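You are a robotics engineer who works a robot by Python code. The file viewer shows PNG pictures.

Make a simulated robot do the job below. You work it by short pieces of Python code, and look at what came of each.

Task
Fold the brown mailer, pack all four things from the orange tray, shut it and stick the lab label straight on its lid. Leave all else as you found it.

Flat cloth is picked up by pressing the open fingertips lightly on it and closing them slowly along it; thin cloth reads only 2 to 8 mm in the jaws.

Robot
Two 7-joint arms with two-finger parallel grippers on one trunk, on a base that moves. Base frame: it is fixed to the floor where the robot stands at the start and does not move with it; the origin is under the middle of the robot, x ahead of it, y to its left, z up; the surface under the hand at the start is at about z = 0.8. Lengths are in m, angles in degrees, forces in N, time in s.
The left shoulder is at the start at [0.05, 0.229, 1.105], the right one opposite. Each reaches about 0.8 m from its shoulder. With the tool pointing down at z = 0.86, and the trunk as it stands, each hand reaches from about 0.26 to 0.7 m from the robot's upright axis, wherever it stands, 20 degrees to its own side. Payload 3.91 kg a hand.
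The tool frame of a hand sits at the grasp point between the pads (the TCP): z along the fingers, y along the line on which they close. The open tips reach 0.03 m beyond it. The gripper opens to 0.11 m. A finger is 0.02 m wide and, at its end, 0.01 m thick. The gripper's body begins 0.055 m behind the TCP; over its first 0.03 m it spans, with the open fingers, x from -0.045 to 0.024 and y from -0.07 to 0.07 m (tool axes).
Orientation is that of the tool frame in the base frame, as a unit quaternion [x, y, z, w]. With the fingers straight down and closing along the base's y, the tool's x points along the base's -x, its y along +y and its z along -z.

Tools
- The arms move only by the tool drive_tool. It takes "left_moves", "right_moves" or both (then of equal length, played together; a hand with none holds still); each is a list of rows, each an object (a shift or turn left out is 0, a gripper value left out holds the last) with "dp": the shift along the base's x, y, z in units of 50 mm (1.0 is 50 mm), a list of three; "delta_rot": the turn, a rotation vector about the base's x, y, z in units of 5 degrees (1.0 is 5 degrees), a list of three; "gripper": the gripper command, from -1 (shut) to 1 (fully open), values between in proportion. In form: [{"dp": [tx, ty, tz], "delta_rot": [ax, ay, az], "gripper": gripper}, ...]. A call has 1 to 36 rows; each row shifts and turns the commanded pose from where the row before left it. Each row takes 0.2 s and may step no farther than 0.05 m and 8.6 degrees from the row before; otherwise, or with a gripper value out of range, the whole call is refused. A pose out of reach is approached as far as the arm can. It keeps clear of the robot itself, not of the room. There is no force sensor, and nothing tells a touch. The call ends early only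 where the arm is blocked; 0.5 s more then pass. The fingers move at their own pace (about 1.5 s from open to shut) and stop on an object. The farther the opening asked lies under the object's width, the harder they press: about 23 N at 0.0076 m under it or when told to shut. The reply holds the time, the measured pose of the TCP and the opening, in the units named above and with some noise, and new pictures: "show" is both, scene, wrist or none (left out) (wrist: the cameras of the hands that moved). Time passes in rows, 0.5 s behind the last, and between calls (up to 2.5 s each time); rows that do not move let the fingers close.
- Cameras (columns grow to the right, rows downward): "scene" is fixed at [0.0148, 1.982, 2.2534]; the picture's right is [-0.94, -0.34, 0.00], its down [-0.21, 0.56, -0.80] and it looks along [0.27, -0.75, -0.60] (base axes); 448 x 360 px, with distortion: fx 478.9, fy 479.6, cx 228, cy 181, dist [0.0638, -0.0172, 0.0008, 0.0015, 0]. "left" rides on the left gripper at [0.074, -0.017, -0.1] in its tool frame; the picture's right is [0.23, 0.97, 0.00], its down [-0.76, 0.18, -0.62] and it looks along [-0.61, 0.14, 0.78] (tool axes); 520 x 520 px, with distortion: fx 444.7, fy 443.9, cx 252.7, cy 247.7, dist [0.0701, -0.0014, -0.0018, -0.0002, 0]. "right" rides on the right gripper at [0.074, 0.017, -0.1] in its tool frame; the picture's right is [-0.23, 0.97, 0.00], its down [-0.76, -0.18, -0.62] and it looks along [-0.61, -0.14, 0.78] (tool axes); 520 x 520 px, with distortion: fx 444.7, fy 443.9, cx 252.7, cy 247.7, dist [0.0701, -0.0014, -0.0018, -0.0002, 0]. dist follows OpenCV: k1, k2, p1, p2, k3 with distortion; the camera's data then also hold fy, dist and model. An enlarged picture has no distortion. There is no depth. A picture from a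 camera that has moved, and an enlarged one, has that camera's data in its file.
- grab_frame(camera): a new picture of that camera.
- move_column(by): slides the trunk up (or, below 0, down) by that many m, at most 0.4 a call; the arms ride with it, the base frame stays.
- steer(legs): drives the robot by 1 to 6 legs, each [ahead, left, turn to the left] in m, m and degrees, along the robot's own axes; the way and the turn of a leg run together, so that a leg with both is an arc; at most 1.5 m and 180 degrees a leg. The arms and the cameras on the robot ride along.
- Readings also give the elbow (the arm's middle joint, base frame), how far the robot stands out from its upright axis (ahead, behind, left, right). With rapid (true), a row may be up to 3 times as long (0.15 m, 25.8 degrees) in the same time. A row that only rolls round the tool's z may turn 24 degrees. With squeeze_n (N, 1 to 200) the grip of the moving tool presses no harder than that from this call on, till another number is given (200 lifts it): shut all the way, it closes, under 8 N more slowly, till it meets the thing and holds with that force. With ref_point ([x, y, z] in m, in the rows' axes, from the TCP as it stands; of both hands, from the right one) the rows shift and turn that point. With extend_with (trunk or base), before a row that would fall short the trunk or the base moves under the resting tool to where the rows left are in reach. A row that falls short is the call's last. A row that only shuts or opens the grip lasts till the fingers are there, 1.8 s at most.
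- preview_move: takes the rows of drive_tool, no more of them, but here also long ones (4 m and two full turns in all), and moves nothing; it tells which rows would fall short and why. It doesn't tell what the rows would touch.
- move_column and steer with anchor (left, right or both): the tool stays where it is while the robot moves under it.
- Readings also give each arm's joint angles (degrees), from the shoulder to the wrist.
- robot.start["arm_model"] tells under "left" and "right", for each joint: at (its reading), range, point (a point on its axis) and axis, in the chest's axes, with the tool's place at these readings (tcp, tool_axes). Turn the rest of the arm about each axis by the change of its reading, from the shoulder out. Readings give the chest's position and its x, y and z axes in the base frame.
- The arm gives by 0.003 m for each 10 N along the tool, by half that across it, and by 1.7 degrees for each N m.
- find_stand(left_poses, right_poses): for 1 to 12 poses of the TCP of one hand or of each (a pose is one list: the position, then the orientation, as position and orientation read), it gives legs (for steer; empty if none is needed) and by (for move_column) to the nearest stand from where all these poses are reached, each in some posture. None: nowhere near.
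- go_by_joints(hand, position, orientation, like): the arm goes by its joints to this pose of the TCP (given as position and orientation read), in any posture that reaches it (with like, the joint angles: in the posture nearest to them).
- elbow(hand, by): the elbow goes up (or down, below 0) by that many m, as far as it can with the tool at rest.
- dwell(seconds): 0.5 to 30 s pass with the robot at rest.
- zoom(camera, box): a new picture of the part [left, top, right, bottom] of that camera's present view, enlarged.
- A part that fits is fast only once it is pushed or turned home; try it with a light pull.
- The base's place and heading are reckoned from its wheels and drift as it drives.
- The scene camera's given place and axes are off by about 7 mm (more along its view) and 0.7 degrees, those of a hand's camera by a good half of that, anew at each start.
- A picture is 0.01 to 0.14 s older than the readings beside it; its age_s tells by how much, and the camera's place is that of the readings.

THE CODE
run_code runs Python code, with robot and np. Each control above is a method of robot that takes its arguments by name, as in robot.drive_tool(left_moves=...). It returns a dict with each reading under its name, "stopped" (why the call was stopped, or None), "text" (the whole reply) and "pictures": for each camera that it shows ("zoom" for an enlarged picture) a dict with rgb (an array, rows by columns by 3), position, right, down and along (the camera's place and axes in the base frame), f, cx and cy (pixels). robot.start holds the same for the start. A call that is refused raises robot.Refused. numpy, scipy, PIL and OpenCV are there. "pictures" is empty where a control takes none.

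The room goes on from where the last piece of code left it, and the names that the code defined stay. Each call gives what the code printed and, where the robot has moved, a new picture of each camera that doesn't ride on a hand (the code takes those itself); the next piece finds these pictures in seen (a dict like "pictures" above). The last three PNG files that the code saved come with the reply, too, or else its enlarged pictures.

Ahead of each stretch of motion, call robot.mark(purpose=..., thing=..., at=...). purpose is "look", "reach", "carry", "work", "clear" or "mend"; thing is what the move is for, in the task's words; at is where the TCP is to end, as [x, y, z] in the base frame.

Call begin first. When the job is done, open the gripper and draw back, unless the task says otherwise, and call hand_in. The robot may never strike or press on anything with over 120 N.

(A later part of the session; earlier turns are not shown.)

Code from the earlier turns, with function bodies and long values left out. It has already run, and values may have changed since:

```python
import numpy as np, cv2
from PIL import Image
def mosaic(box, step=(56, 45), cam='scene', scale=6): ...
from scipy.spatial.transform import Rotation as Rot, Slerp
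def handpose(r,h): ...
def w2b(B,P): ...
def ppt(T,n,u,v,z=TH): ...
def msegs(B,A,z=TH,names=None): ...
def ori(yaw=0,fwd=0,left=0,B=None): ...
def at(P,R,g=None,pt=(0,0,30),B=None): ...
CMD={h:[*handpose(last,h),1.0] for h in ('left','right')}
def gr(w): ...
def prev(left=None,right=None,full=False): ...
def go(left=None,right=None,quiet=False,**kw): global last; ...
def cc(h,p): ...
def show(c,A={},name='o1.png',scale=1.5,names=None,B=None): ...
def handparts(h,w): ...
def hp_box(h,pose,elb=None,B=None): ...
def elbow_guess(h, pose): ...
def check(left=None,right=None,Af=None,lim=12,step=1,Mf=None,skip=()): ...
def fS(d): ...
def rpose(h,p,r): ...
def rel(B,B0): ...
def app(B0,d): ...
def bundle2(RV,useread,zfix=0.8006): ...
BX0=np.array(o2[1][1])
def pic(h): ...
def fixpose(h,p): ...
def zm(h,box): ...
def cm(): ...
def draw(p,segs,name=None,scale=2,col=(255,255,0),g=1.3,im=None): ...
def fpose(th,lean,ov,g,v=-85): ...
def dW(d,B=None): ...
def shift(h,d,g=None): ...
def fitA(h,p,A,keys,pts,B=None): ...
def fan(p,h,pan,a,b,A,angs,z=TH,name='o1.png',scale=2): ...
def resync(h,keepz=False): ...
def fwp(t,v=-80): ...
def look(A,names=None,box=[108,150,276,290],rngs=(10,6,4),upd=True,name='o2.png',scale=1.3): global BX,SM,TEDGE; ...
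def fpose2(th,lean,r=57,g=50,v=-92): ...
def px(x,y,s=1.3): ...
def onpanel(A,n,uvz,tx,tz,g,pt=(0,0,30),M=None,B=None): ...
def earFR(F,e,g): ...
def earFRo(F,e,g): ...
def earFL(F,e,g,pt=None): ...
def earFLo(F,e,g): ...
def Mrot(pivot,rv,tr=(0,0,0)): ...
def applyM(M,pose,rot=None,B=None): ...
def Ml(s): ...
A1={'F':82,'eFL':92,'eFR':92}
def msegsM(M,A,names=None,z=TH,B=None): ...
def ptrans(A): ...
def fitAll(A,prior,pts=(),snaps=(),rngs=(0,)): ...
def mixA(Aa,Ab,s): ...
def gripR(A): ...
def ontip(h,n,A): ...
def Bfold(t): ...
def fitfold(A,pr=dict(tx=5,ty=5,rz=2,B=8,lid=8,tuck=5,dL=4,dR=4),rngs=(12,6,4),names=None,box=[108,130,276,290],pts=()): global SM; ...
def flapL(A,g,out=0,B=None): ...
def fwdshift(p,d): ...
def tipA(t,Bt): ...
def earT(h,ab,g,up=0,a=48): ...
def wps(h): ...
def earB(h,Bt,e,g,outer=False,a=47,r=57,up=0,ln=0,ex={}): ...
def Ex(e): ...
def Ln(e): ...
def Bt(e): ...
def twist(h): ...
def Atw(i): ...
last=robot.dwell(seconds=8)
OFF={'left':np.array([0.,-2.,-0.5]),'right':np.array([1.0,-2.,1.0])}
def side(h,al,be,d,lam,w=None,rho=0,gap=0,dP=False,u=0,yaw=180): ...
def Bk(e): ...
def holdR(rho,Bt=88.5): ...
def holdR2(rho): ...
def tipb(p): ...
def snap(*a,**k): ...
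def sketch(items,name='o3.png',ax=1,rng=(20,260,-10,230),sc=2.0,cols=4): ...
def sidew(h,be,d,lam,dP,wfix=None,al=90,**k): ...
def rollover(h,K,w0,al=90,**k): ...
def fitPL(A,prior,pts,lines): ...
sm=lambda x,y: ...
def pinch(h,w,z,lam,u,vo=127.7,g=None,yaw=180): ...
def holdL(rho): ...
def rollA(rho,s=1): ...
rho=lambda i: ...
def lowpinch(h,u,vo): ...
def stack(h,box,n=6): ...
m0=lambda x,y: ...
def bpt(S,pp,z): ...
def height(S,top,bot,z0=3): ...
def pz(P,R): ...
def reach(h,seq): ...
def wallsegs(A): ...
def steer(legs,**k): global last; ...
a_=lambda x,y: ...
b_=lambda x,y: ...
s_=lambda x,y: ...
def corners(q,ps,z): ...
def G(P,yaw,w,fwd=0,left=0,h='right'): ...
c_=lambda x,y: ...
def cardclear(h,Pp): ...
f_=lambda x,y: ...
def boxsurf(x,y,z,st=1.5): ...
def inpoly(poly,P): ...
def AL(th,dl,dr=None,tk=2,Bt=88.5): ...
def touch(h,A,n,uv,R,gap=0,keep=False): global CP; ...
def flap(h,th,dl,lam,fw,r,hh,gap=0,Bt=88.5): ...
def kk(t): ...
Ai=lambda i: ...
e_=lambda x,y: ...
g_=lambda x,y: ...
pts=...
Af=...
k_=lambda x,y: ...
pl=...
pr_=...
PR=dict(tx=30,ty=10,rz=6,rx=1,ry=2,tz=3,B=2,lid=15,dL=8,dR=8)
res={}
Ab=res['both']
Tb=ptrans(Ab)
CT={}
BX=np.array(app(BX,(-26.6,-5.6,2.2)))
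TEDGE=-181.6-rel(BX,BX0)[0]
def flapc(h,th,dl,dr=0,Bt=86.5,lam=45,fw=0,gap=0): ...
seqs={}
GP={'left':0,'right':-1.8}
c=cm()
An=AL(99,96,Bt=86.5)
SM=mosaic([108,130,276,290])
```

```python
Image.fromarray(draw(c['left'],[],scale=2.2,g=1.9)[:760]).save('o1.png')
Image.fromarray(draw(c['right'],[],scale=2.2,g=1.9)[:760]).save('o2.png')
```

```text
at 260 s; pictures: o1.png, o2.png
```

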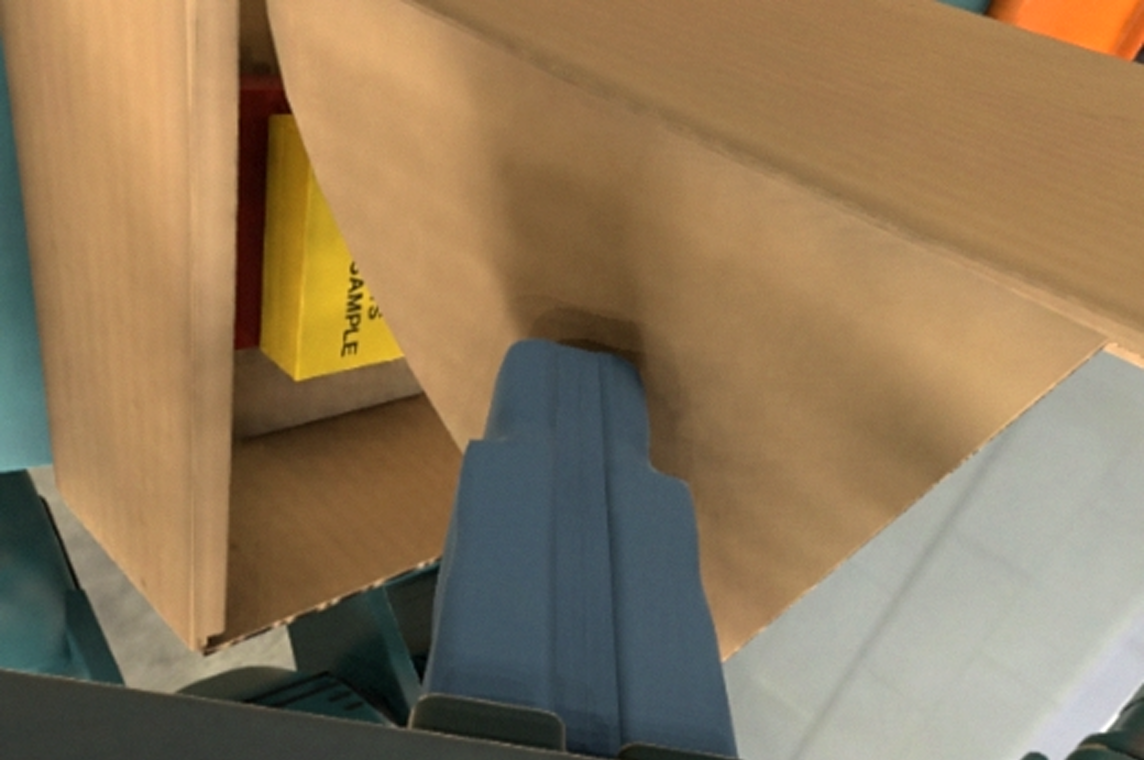

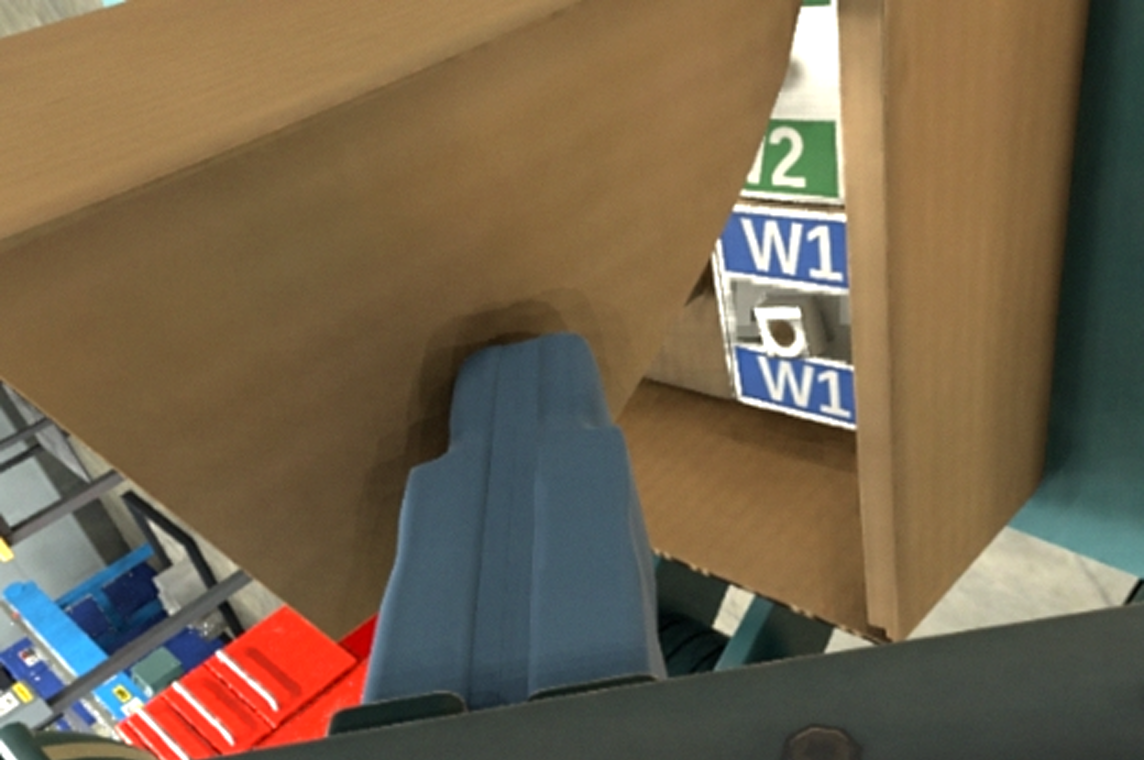

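```python
pl=[('left',c['left'],n,u,v,0,k_(*p)) for n,u,v,p in [('SL',-83.7,125.55,(56,484)),('SL',-83.7,204,(190,650)),('IL',-79.4,210.4,(225,632)),('dL',313.6,114.9,(1104,344))]]
pr_=[('right',c['right'],n,u,v,0,k_(*p)) for n,u,v,p in [('SR',-83.7,-204,(903,639)),('IR',-79.4,-210.4,(869,623)),('SR',-83.7,-125.55,(1043,478)),('dR',289.8,-183.8,(337,642))]]
ps=[('scene',SM,'dR',289.8,-183.8,3,g_(916,348)),('scene',SM,'dL',289.8,183.8,0,g_(770,583)),('scene',SM,'tuck',393,88.3,3,g_(645,384)),('scene',SM,'tuck',393,-88.3,3,g_(781,192)),('scene',SM,'dR',313.6,-114.9,3,g_(812,292))]
ln=[('left',c['left'],'IL',(-70,210.4,0),(70,210.4,0),[k_(238,10),k_(228,600)]),('left',c['left'],'SL',(-70,125.55,0),(70,125.55,0),[k_(4,40),k_(50,440)]),('left',c['left'],'dL',(289.8,183.8,0),(313.6,114.9,0),[k_(728,657),k_(1000,428)]),('left',c['left'],'dL',(170,114.9,0),(313,114.9,0),[k_(420,6),k_(800,190)]),
('right',c['right'],'IR',(-70,-210.4,0),(70,-210.4,0),[k_(838,10),k_(865,580)]),('right',c['right'],'SR',(-70,-125.55,0),(70,-125.55,0),[k_(1088,10),k_(1047,440)]),('right',c['right'],'dR',(170,-114.9,0),(313,-114.9,0),[k_(20,242),k_(520,20)]),('right',c['right'],'dR',(289.8,-183.8,0),(313.6,-114.9,0),[k_(3,380),k_(200,533)])]
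A0_={**AL(89,95,Bt=86.5),'tx':-15}
Ab=fitPL(A0_,dict(tx=30,ty=10,rz=6,rx=1,ry=2,tz=3,B=2,lid=15,dL=8,dR=8,tuck=2),pl+pr_+ps,ln); Tb=ptrans(Ab)
for h,n in (('left','dL'),('right','dR')):
    P,R=handpose(last,h); s=1 if h=='left' else -1
    cpt=w2b(BX,P+R.apply([0.010,s*0.0095,0.030])); f=np.linalg.inv(Tb[n])@np.r_[cpt,1]; print(h,np.round([f[0]-160.8,abs(f[1])-114.9,-f[2]],1),'was',CT[h].round(1))
print('hinge',ppt(Tb,'lid',160.8,115,1.5).round(1),ppt(Tb,'lid',160.8,-115,1.5).round(1),'front foot',ppt(Tb,'base',-83,125,0).round(1),ppt(Tb,'base',-83,-125,0).round(1))
print('table edge',corners(cc('left',c['left']),[k_(0,473),k_(50,466)],0).round(),corners(cc('right',c['right']),[k_(1010,527),k_(1140,574)],0).round())
draw(cc('scene',SM),msegs(BX,Ab),'o2.png',scale=1.3,g=1.6); show(c,Ab,scale=1.4)
```

```text
{'tx': -15.5, 'ty': 0.6, 'rz': -0.2, 'rx': -0.1, 'ry': -0.8, 'tz': -1.5, 'B': 85.6, 'lid': 2.7, 'dL': 96.3, 'dR': 93.8, 'tuck': -0.5} [-0.1  1.5  0.1 -0.9 -0.8 -3.5 -0.7 -0.1 -0.9  1.2 -0.4 -2.6 -0.6  1.3  0.3  0.9 -2.6  0.7 -1.8 -0.4  4.9 -6.5 -0.9  1.7 -8.8 -3.4 -3.   1.7 -0.3
 -0.5 -0.1 -0.5  0.7 -1.4  0.8 -0.4 -0.9  0.7 -0.5  0.9 -1.3  0.3]
left [99.7 31.   1.5] was [107.3  30.8]
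right [91.5 38.8 -2. ] was [101.8  38.7]
hinge [ 72.3 115.5  79.1] [  71.6 -114.5   79.6] front foot [-98.  125.8  -2.9] [ -98.9 -124.2   -2.3]
table edge [[-88. 143.   0.]
 [-89. 129.   0.]] [[-120. -118.    0.]
 [-124. -156.    0.]]
at 260 s; pictures: o2.png, o1.png
```

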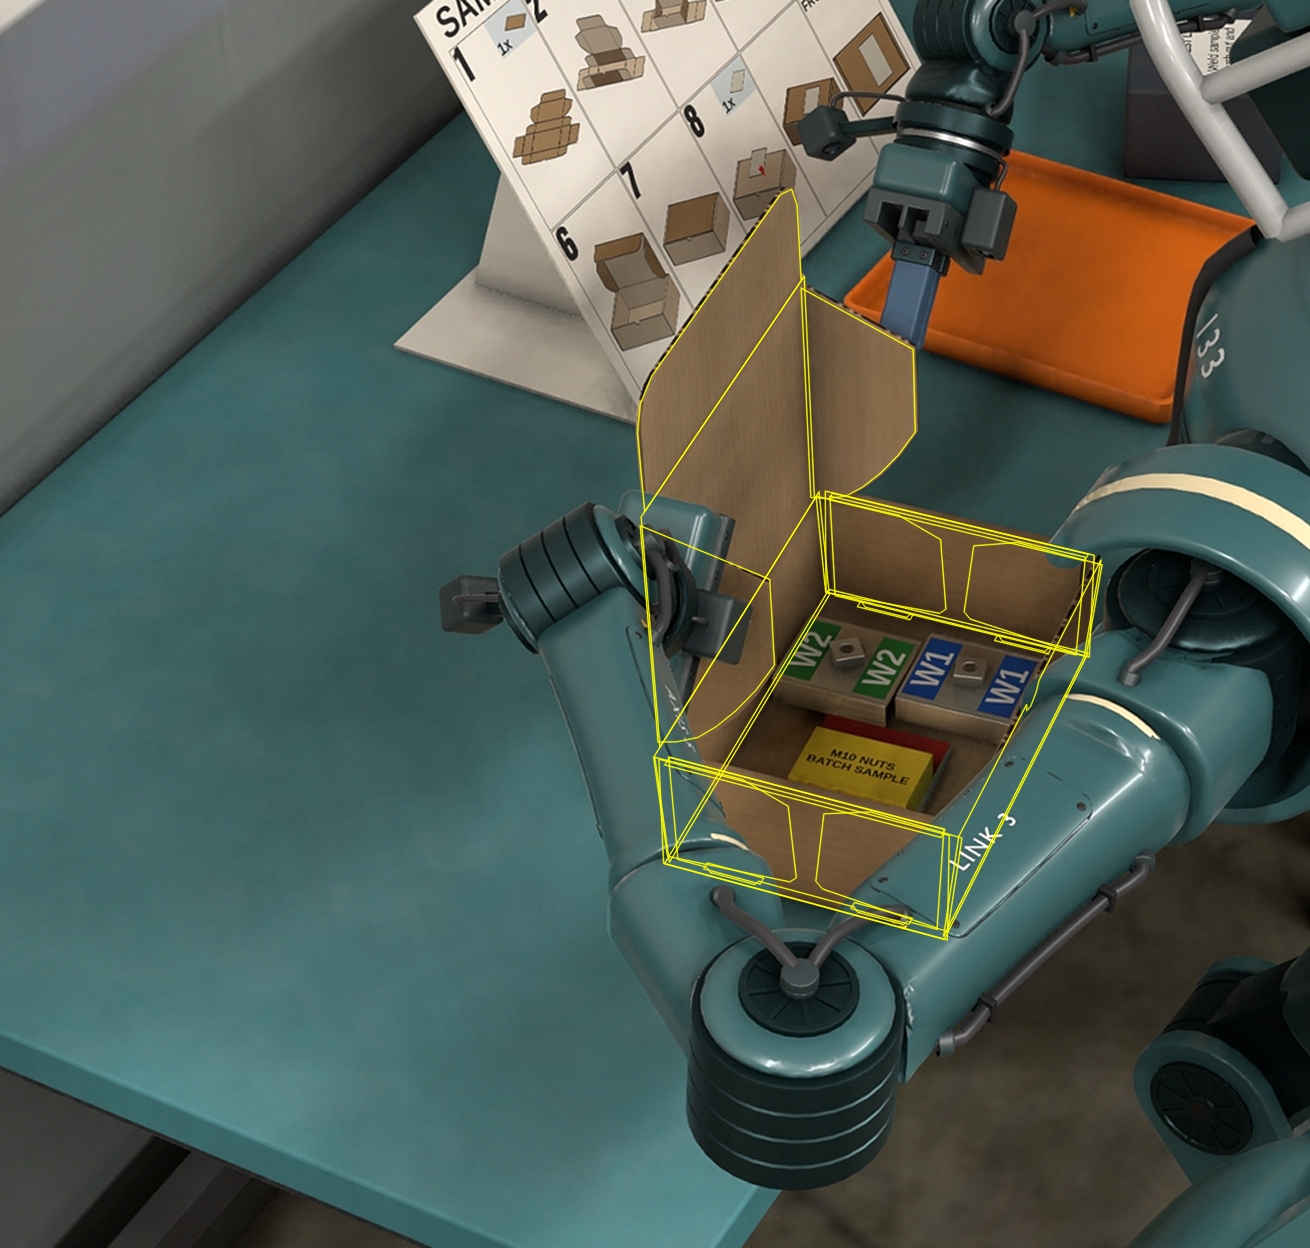

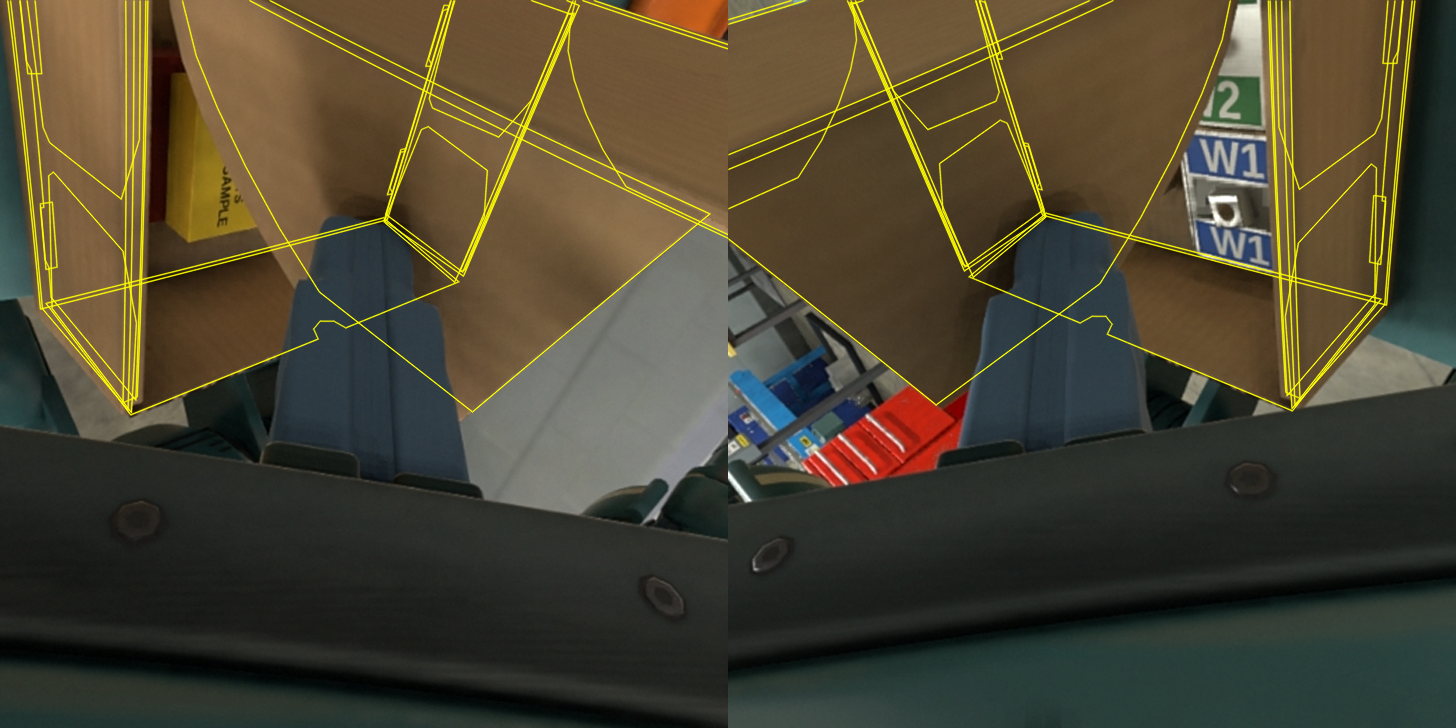

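```python
BX=np.array(app(BX,(-15.5,0.6,-0.2))); TEDGE=-181.6-rel(BX,BX0)[0]
HG=np.array([87.6,0,79.6])
def arc(h,dth,dr,dv=0):
    p=CMD[h]; s=1 if h=='left' else -1; P,R=handpose(last,h)
    q=w2b(BX,P+R.apply([0,s*0.0095,0.030])); d=(q-HG)[[0,2]]; rho_=np.linalg.norm(d); a=np.arctan2(d[1],d[0])
    out=[]
    for t,e in zip(dth,dr):
        n=(rho_+e)*np.array([np.cos(a+np.radians(t)),np.sin(a+np.radians(t))])-d; out.append(fwdshift(p,(n[0],dv,n[1])))
    print(h,'rho',rho_.round(1),'angle',np.degrees(a).round(1),'end contact',(q+[n[0],0,n[1]]).round(1)); return out
dth=[2.5,7,12,17.5,23,29,35,41,46,49]; dr=[-1,-1.8,-2.4,-3,-3.5,-4,-4.4,-4.8,-5.2,-5.5]
L=arc('left',dth,dr); Rr=arc('right',dth,dr)
check(L,Rr,lambda i:AL(89+dth[i],95,Bt=86),lim=10); prev(L,Rr)
```

```text
left rho 107.3 angle 111.7 end contact [ -8.4 114.9 113.3]
right rho 103.5 angle 117.1 end contact [  -7.5 -111.4  103.1]
10 rows; close: {'Lfing-dL': (-0.9, 9), 'Rfing-dR': (3.0, 7)}
10 rows: every row is in reach
at 260 s; pictures: scene
```

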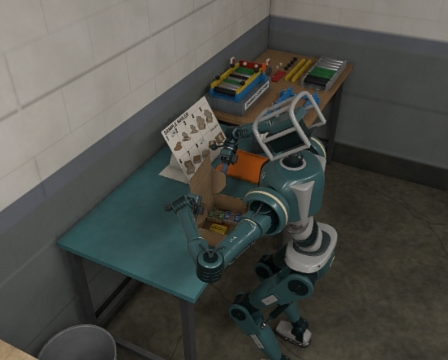

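```python
dth=[2.5,7,12,17.5,23,28,31]; dr=[-1,-1.8,-2.4,-3,-3.5,-3.9,-4.1]
L=arc('left',dth,dr,-1.2); Rr=arc('right',dth,dr,0.3)
robot.mark(purpose='work',thing='lower the lid with its dust flaps inside the walls',at=[float(x) for x in Rr[-1][0]])
r=go(L,Rr)
c=cm(); An=AL(120,95,Bt=86,tk=0)
show(c,An,scale=1.4)
SM=mosaic([108,130,276,290]); draw(cc('scene',SM),msegs(BX,An),'o2.png',scale=1.3,g=1.6)
```

```text
left rho 107.3 angle 111.7 end contact [  5.6 114.9 142.2]
right rho 103.5 angle 117.1 end contact [   3.2 -111.4  132.1]
left tip [  3.3 117.8 135.1] meas-cmd [1.7 1.7 3.8] [ 0.1 -0.2 -0.2] grip 0.1 q [ 85  91 -89 140 -63  52  45] elb [-179.  510.  304.]
right tip [   3.9 -120.6  126.7] meas-cmd [-0.4  2.3 -0.8] [ 0.2  0.  -0.1] grip 0.0 q [ 77  60 -81 128 -71  54  52] elb [-161. -529.  269.]
t 262.1 stopped None chest z 1.1068
at 262 s; pictures: scene, o1.png, o2.png
```

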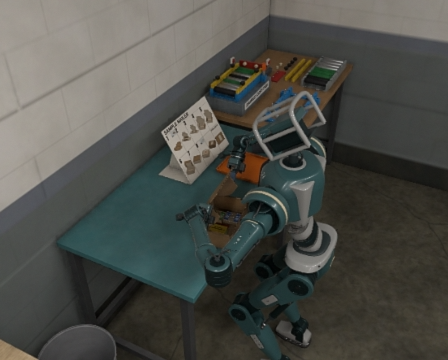

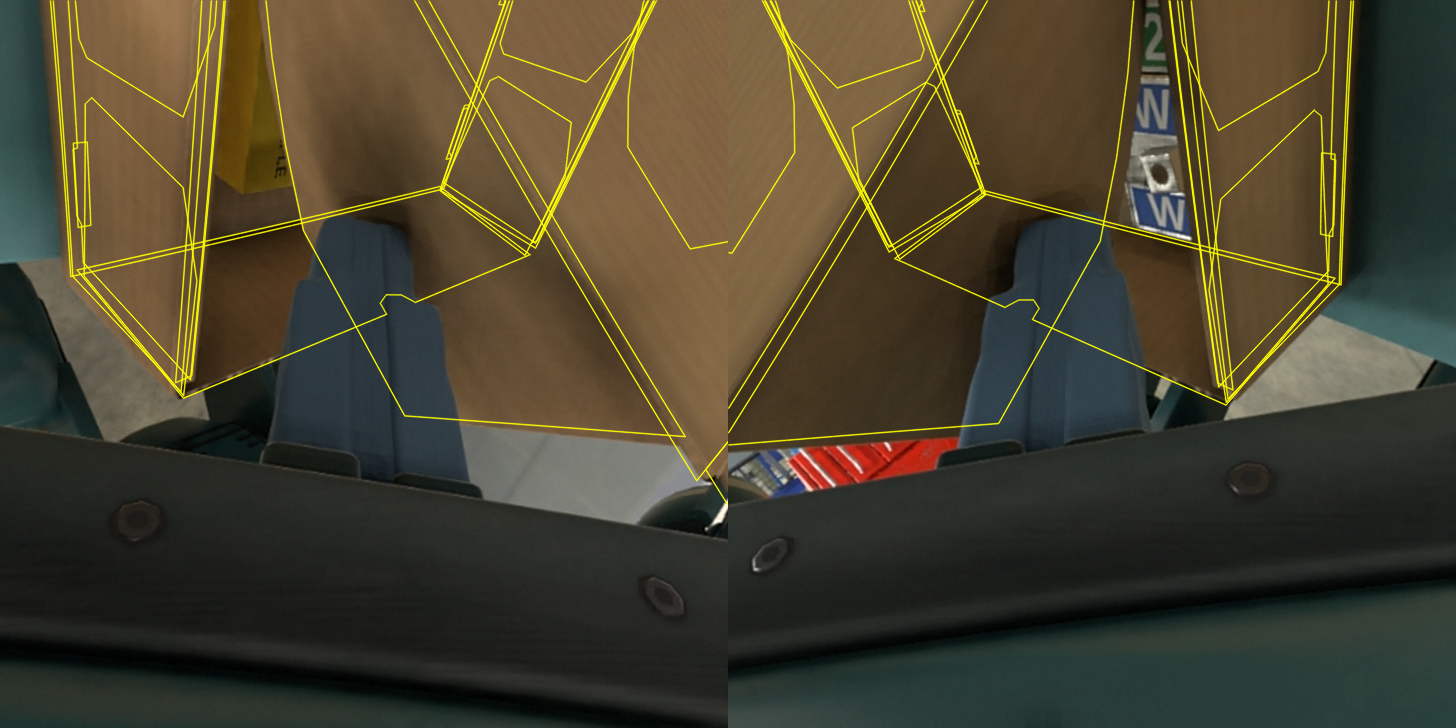

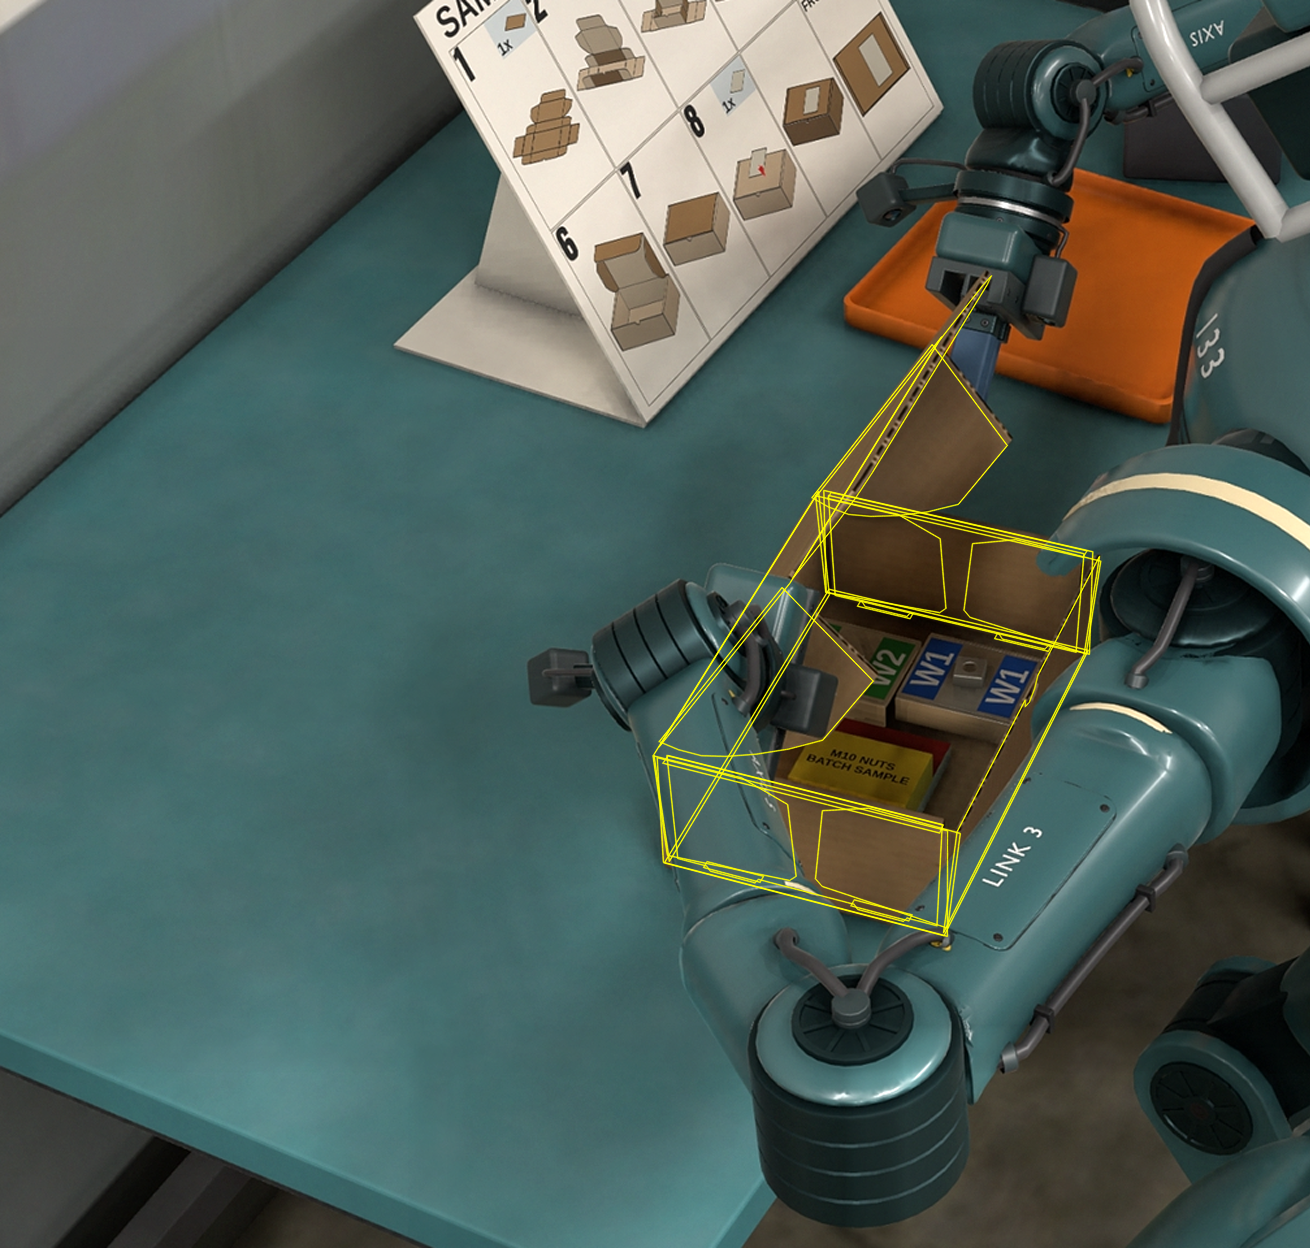

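```python
dth=[2.5,7,12,16.5,20,21]; dr=[-0.3,-0.7,-1.1,-1.5,-1.8,-2]; du=[0,0,1,4,8,10]
L=[fwdshift(p,(d,0,0)) for p,d in zip(arc('left',dth,dr),du)]; Rr=[fwdshift(p,(d,0,0)) for p,d in zip(arc('right',dth,dr),du)]
prev(L,Rr)
r=go(L,Rr)
c=cm(); An={**AL(141,95,Bt=86,tk=0),'tx':10}
show(c,An,scale=1.4)
SM=mosaic([108,130,276,290]); draw(cc('scene',SM),msegs(BX,An),'o2.png',scale=1.3,g=1.6)
```

```text
left rho 104.7 angle 143.6 end contact [-11.4 111.  106.9]
right rho 99.5 angle 147.2 end contact [  -7.8 -113.9   99.5]
6 rows: every row is in reach
left tip [ -3.  119.2  98.9] meas-cmd [0.1 3.2 2.5] [-0.  -0.1 -0.2] grip 0.1 q [ 80  91 -93 140 -68  46  41] elb [-181.  510.  304.]
right tip [   0.9 -120.3   92.2] meas-cmd [-1.8  2.7 -1.3] [ 0.  -0.2 -0.2] grip 0.0 q [ 73  60 -83 128 -75  51  50] elb [-165. -528.  260.]
t 263.6 stopped None chest z 1.1068
at 264 s; pictures: scene, o1.png, o2.png
```

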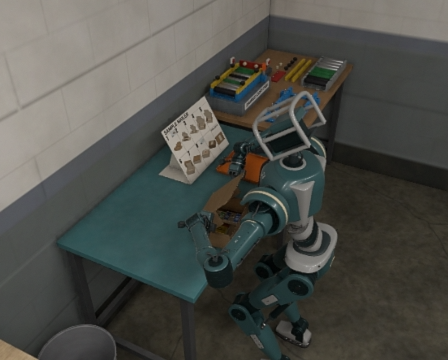

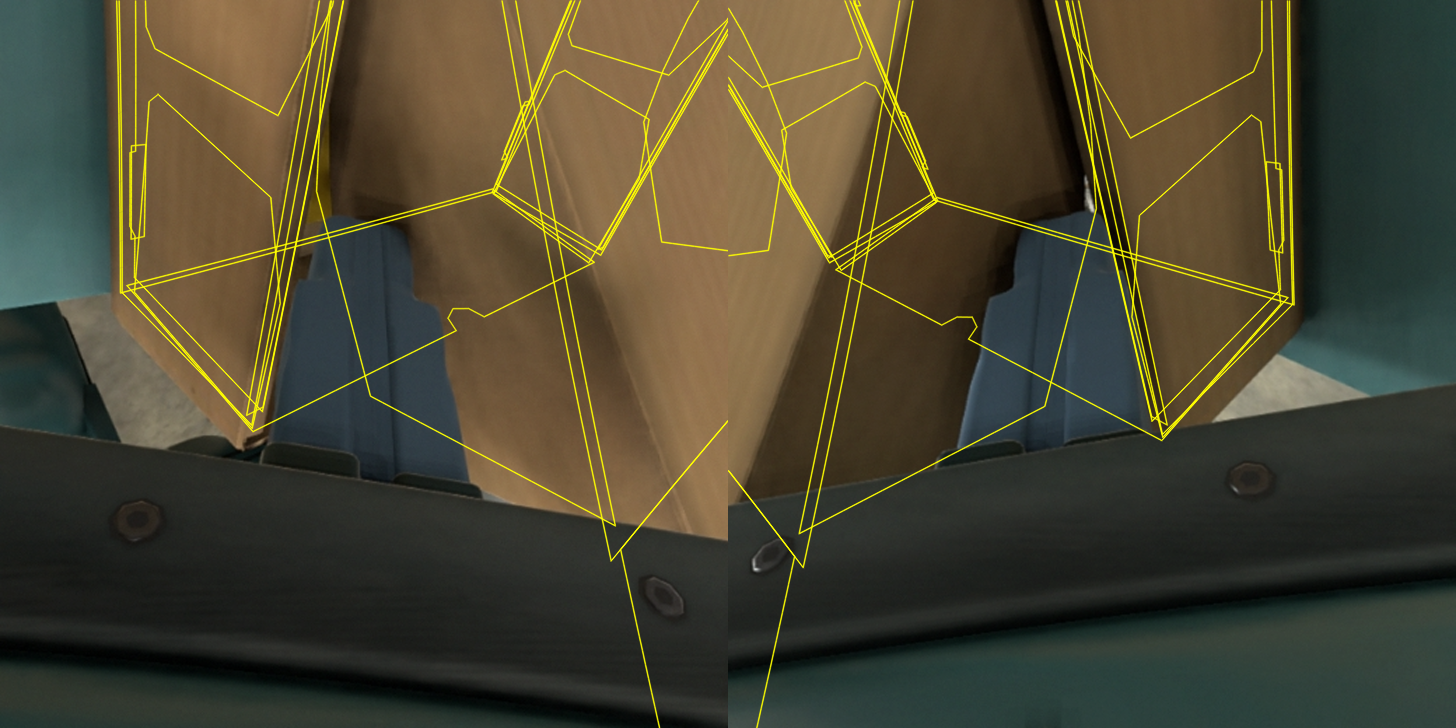

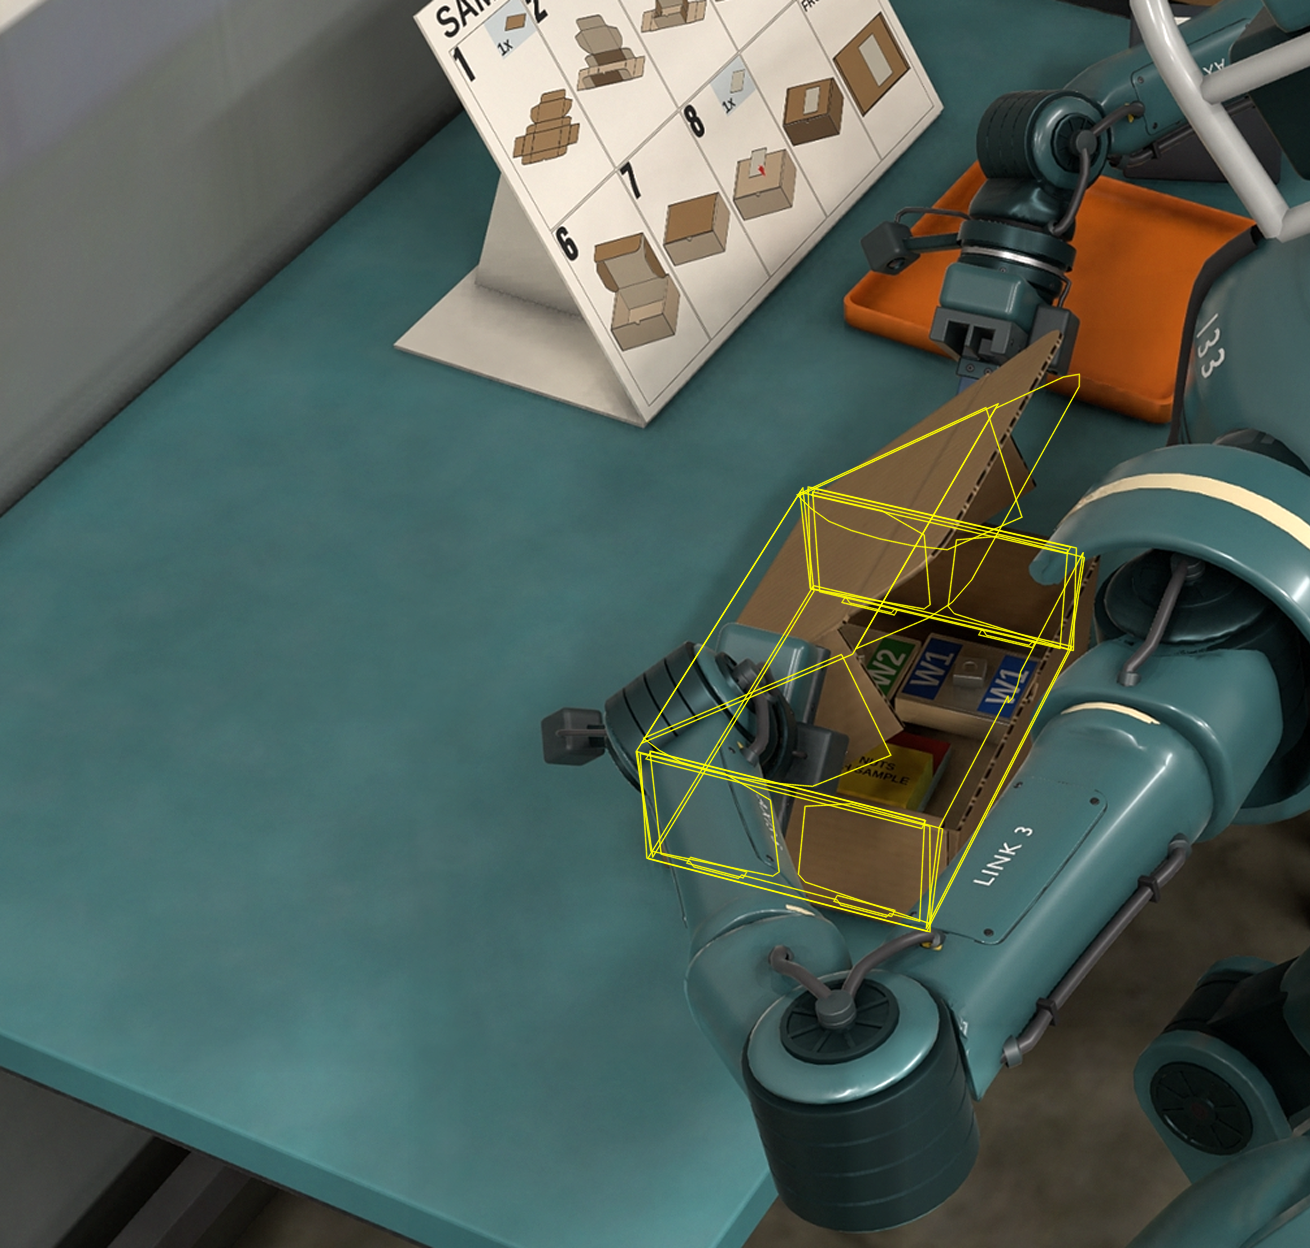

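```python
Af=fitAll({**A1,**AL(133.5,95,Bt=86,tk=0)},dict(tx=3,ty=2,rz=1,B=1.5,lid=5,dL=4,dR=4,tuck=2,F=1),[('scene',SM,'tuck',393,-88.3,3,g_(1058,338)),('scene',SM,'dL',289.8,183.8,0,g_(902,731)),('scene',SM,'dR',289.8,-183.8,3,g_(1035,485))],[('scene',SM,['lid','tuck','dL','dR','TR'])],rngs=(8,4))
show(c,Af,scale=1.4)
def boxedges(x,y,z):
    C=np.array([[a,b,c_] for a in x for b in y for c_ in z],float); return [(C[i],C[j]) for i in range(8) for j in range(i) if (C[i]!=C[j]).sum()==1]
HM=boxedges((-24,24),(-62,62),(-75,-55))+boxedges((-45,-24),(-24,24),(-110,-65))+boxedges((-10,10),(-15,15),(-55,8))
def handsegs(h,r):
    P,R=handpose(r,h); return [(P+R.apply(a/1000),P+R.apply(b/1000)) for a,b in HM]
zr=stack('scene',[215,155,255,195],4)
Image.fromarray(np.hstack([draw(zr,[],scale=1.7,g=2.2),draw(cc('scene',zr),handsegs('right',last),scale=1.7,g=2.2)])).save('o2.png')
```

```text
{'tx': -2.8, 'ty': 0.0, 'rz': 0.6, 'B': 86.5, 'lid': 44.9, 'dL': 93.2, 'dR': 93.3, 'tuck': 0.2, 'F': 84.5} pt res [-1.3  0.8 -0.3  0.3 -1.4 -0.5] edges [35] med 0.33
at 264 s; pictures: o1.png, o2.png
```

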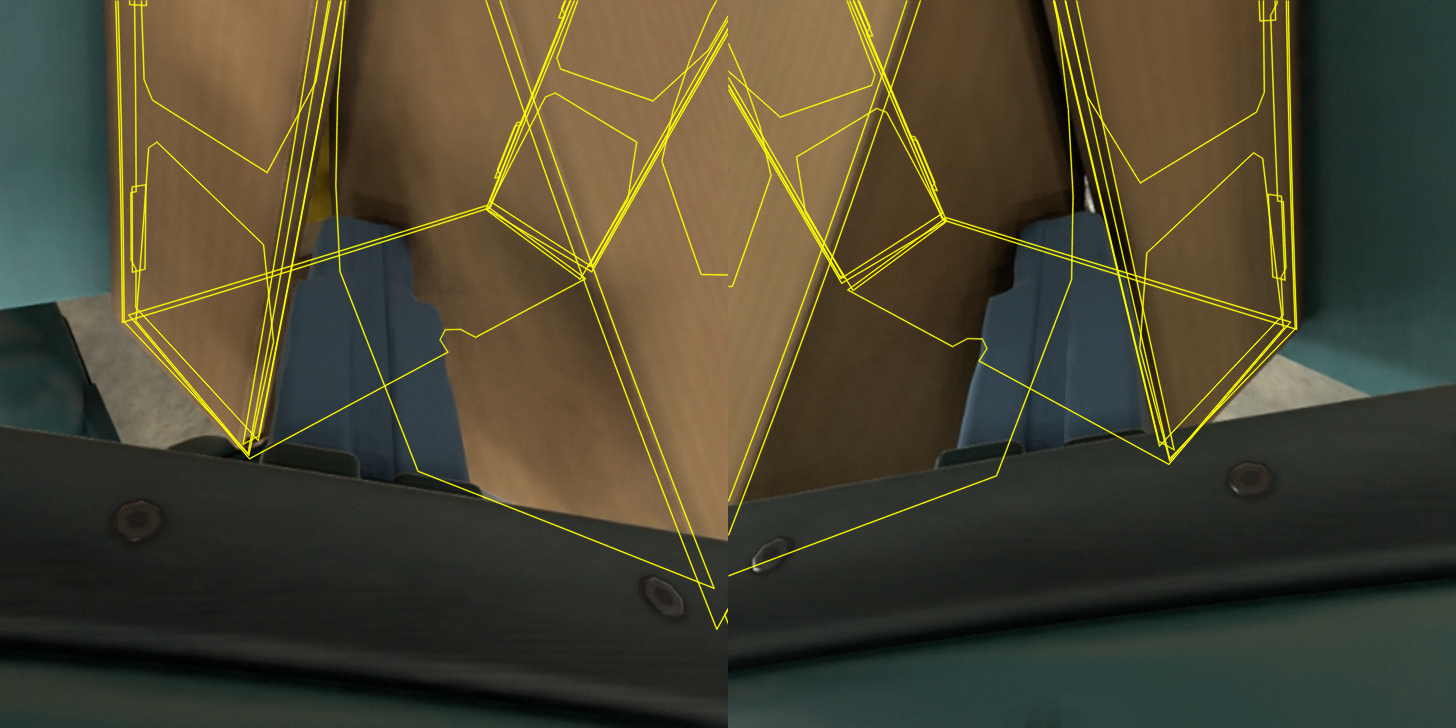

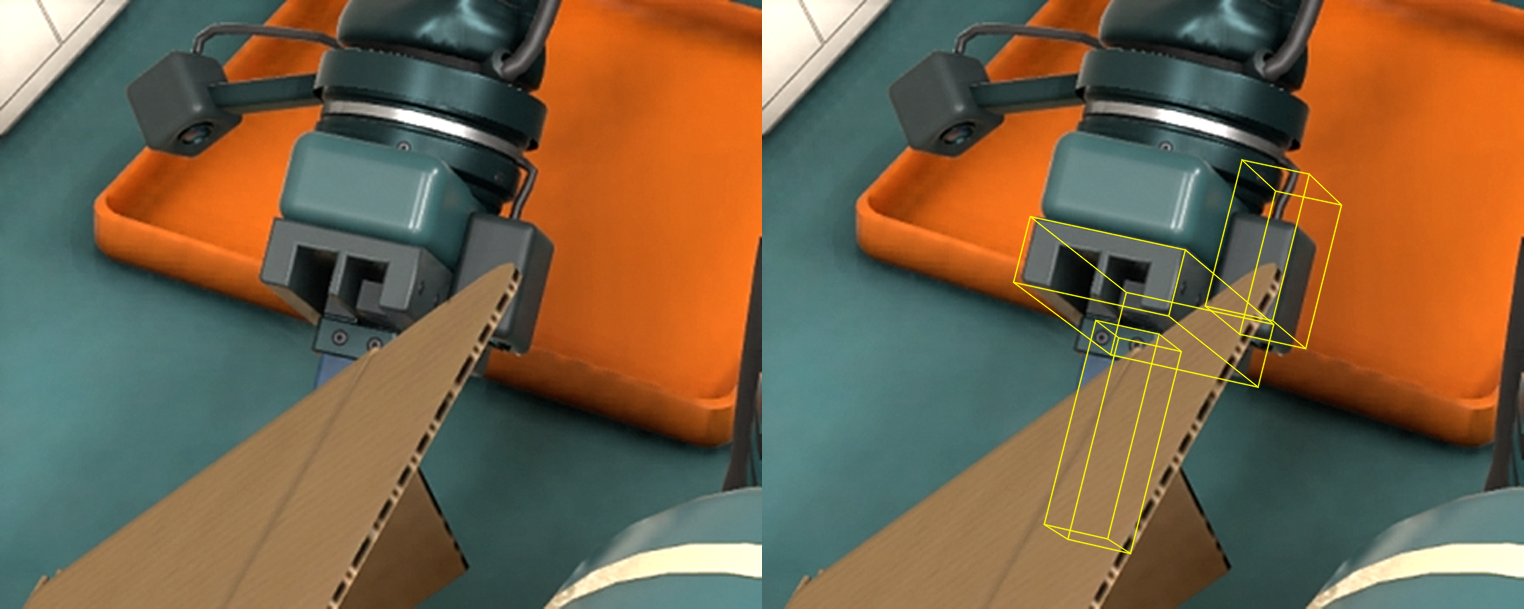

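```python
BX=np.array(app(BX,(-2.0,0,0.5))); TEDGE=-181.6-rel(BX,BX0)[0]
An=AL(131.4,93.3,Bt=86.5,tk=0); Tn=ptrans(An)
for h in OFF:
    P,R=handpose(last,h); OFF[h]=w2b(BX,CMD[h][0])-w2b(BX,P)
    s=1 if h=='left' else -1; q=w2b(BX,P+R.apply([0,s*0.0095,0.030])); f=np.linalg.inv(Tn['dL' if s>0 else 'dR'])@np.r_[q,1]; print(h,q.round(1),'r,h,off',np.round([f[0]-160.8,abs(f[1])-114.9,-f[2]],1))
PL_=boxsurf((-24,24),(-62,62),(-75,-55),2); SB_=boxsurf((-45,-24),(-25,25),(-100,-55),2); CA_=boxsurf((-12,12),(-21,21),(-55,-44),2)
def palmgap(h,p,A):
    T=np.linalg.inv(ptrans(A)['lid']); out={}
    for k,Pp in (('plate',PL_),('side',SB_),('carr',CA_)):
        W=w2b(BX,p[0])-OFF[h]+(Rot.from_euler('z',-BX[3],degrees=True)*p[1]).apply(Pp); Fq=W@T[:3,:3].T+T[:3,3]
        m=(np.abs(Fq[:,1])<np.where(Fq[:,0]<321,116.4,110.4))&(Fq[:,0]<393)
        if m.any(): i=np.argmax(Fq[m,2]); out[k]=(round(-Fq[m,2][i],1),round(Fq[m,0][i]-160.8))
        else: out[k]=('out',round(np.abs(Fq[:,1]).min()-116.4))
    return out
pv=(5,-9.5,30); PV=w2b(BX,CMD['right'][0]+CMD['right'][1].apply(np.array(pv)/1000))
Rr=[at(PV+[-0.6*k,0,-0.5*k],ori(180,fwd=fw,left=lam),-1,pt=pv) for lam,fw,k in [(43,-3,0.3),(39,-8,0.7),(34,-12,1),(28,-13,1.5),(23,-11.5,2),(21,-8,2),(20.5,-4.5,2),(20.5,-2,2)]]
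for p in Rr: print(tipb(p).round(1),palmgap('right',p,An))
prev(None,Rr)
```

```text
left [ -0.1 112.5 105.6] r,h,off [77.1 48.4 -1.1]
right [   1.8 -113.6   98.9] r,h,off [70.8 51.3  0.1]
[   3.1 -123.3   93.8] {'plate': ('out', 16), 'side': ('out', 44), 'carr': ('out', 39)}
[   2.7 -123.9   94.5] {'plate': ('out', 9), 'side': ('out', 40), 'carr': ('out', 34)}
[   2.4 -124.5   95.4] {'plate': (np.float64(38.7), 116), 'side': ('out', 33), 'carr': ('out', 28)}
[   2.2 -125.    96.1] {'plate': (np.float64(10.1), 148), 'side': ('out', 25), 'carr': ('out', 21)}
[   2.  -125.2   96.5] {'plate': (np.float64(4.5), 146), 'side': ('out', 17), 'carr': ('out', 15)}
[   2.1 -125.3   96.5] {'plate': (np.float64(-1.3), 149), 'side': ('out', 14), 'carr': ('out', 13)}
[   2.1 -125.3   96.3] {'plate': (np.float64(-6.2), 151), 'side': ('out', 13), 'carr': ('out', 12)}
[   2.2 -125.2   96.1] {'plate': (np.float64(-9.8), 153), 'side': ('out', 13), 'carr': ('out', 12)}
8 rows: every row is in reach
at 264 s; pictures: scene
```

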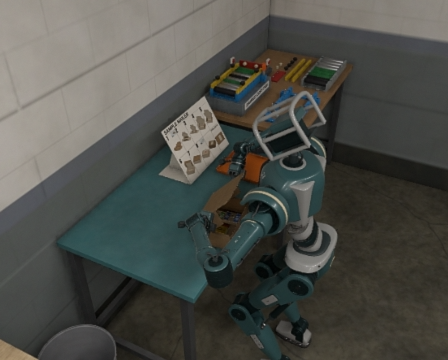

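```python
robot.mark(purpose='work',thing='hold the lid down',at=[float(x) for x in Rr[-1][0]])
r=go(None,Rr)
c=cm(); SM=mosaic([108,130,276,290])
Af=fitAll({**A1,**AL(135,93.3,Bt=86.5,tk=0)},dict(tx=2,ty=2,rz=1,B=1,lid=5,dL=4,dR=4,tuck=2,F=1),[],[('scene',SM,['lid','tuck','dL','dR','TR'])],rngs=(12,6,4))
show(c,Af,scale=1.4); draw(cc('scene',SM),msegs(BX,Af),'o2.png',scale=1.3,g=1.6)
print(palmgap('right',tuple(CMD['right']),Af))
```

```text
left tip [  1.6 118.1  97.6] meas-cmd [1.8 1.9 1.3] [ 0.2  0.2 -0.3] grip 0.1 q [ 80  91 -93 140 -67  47  42] elb [-176.  511.  298.]
right tip [   2.5 -122.    95.4] meas-cmd [ 0.3  3.3 -0.6] [-0.1  0.2 -0.2] grip 0.0 q [ 89  45 -90 127 -82  71  73] elb [ -92. -479.  301.]
t 265.5 stopped None chest z 1.1044
{'tx': -0.1, 'ty': -0.5, 'rz': -0.6, 'B': 86.4, 'lid': 45.8, 'dL': 93.9, 'dR': 92.4, 'tuck': 0.1, 'F': 84.5} pt res [] edges [25] med 0.32
{'plate': (np.float64(-6.7), 152), 'side': ('out', 12), 'carr': ('out', 12)}
at 265 s; pictures: scene, o1.png, o2.png
```

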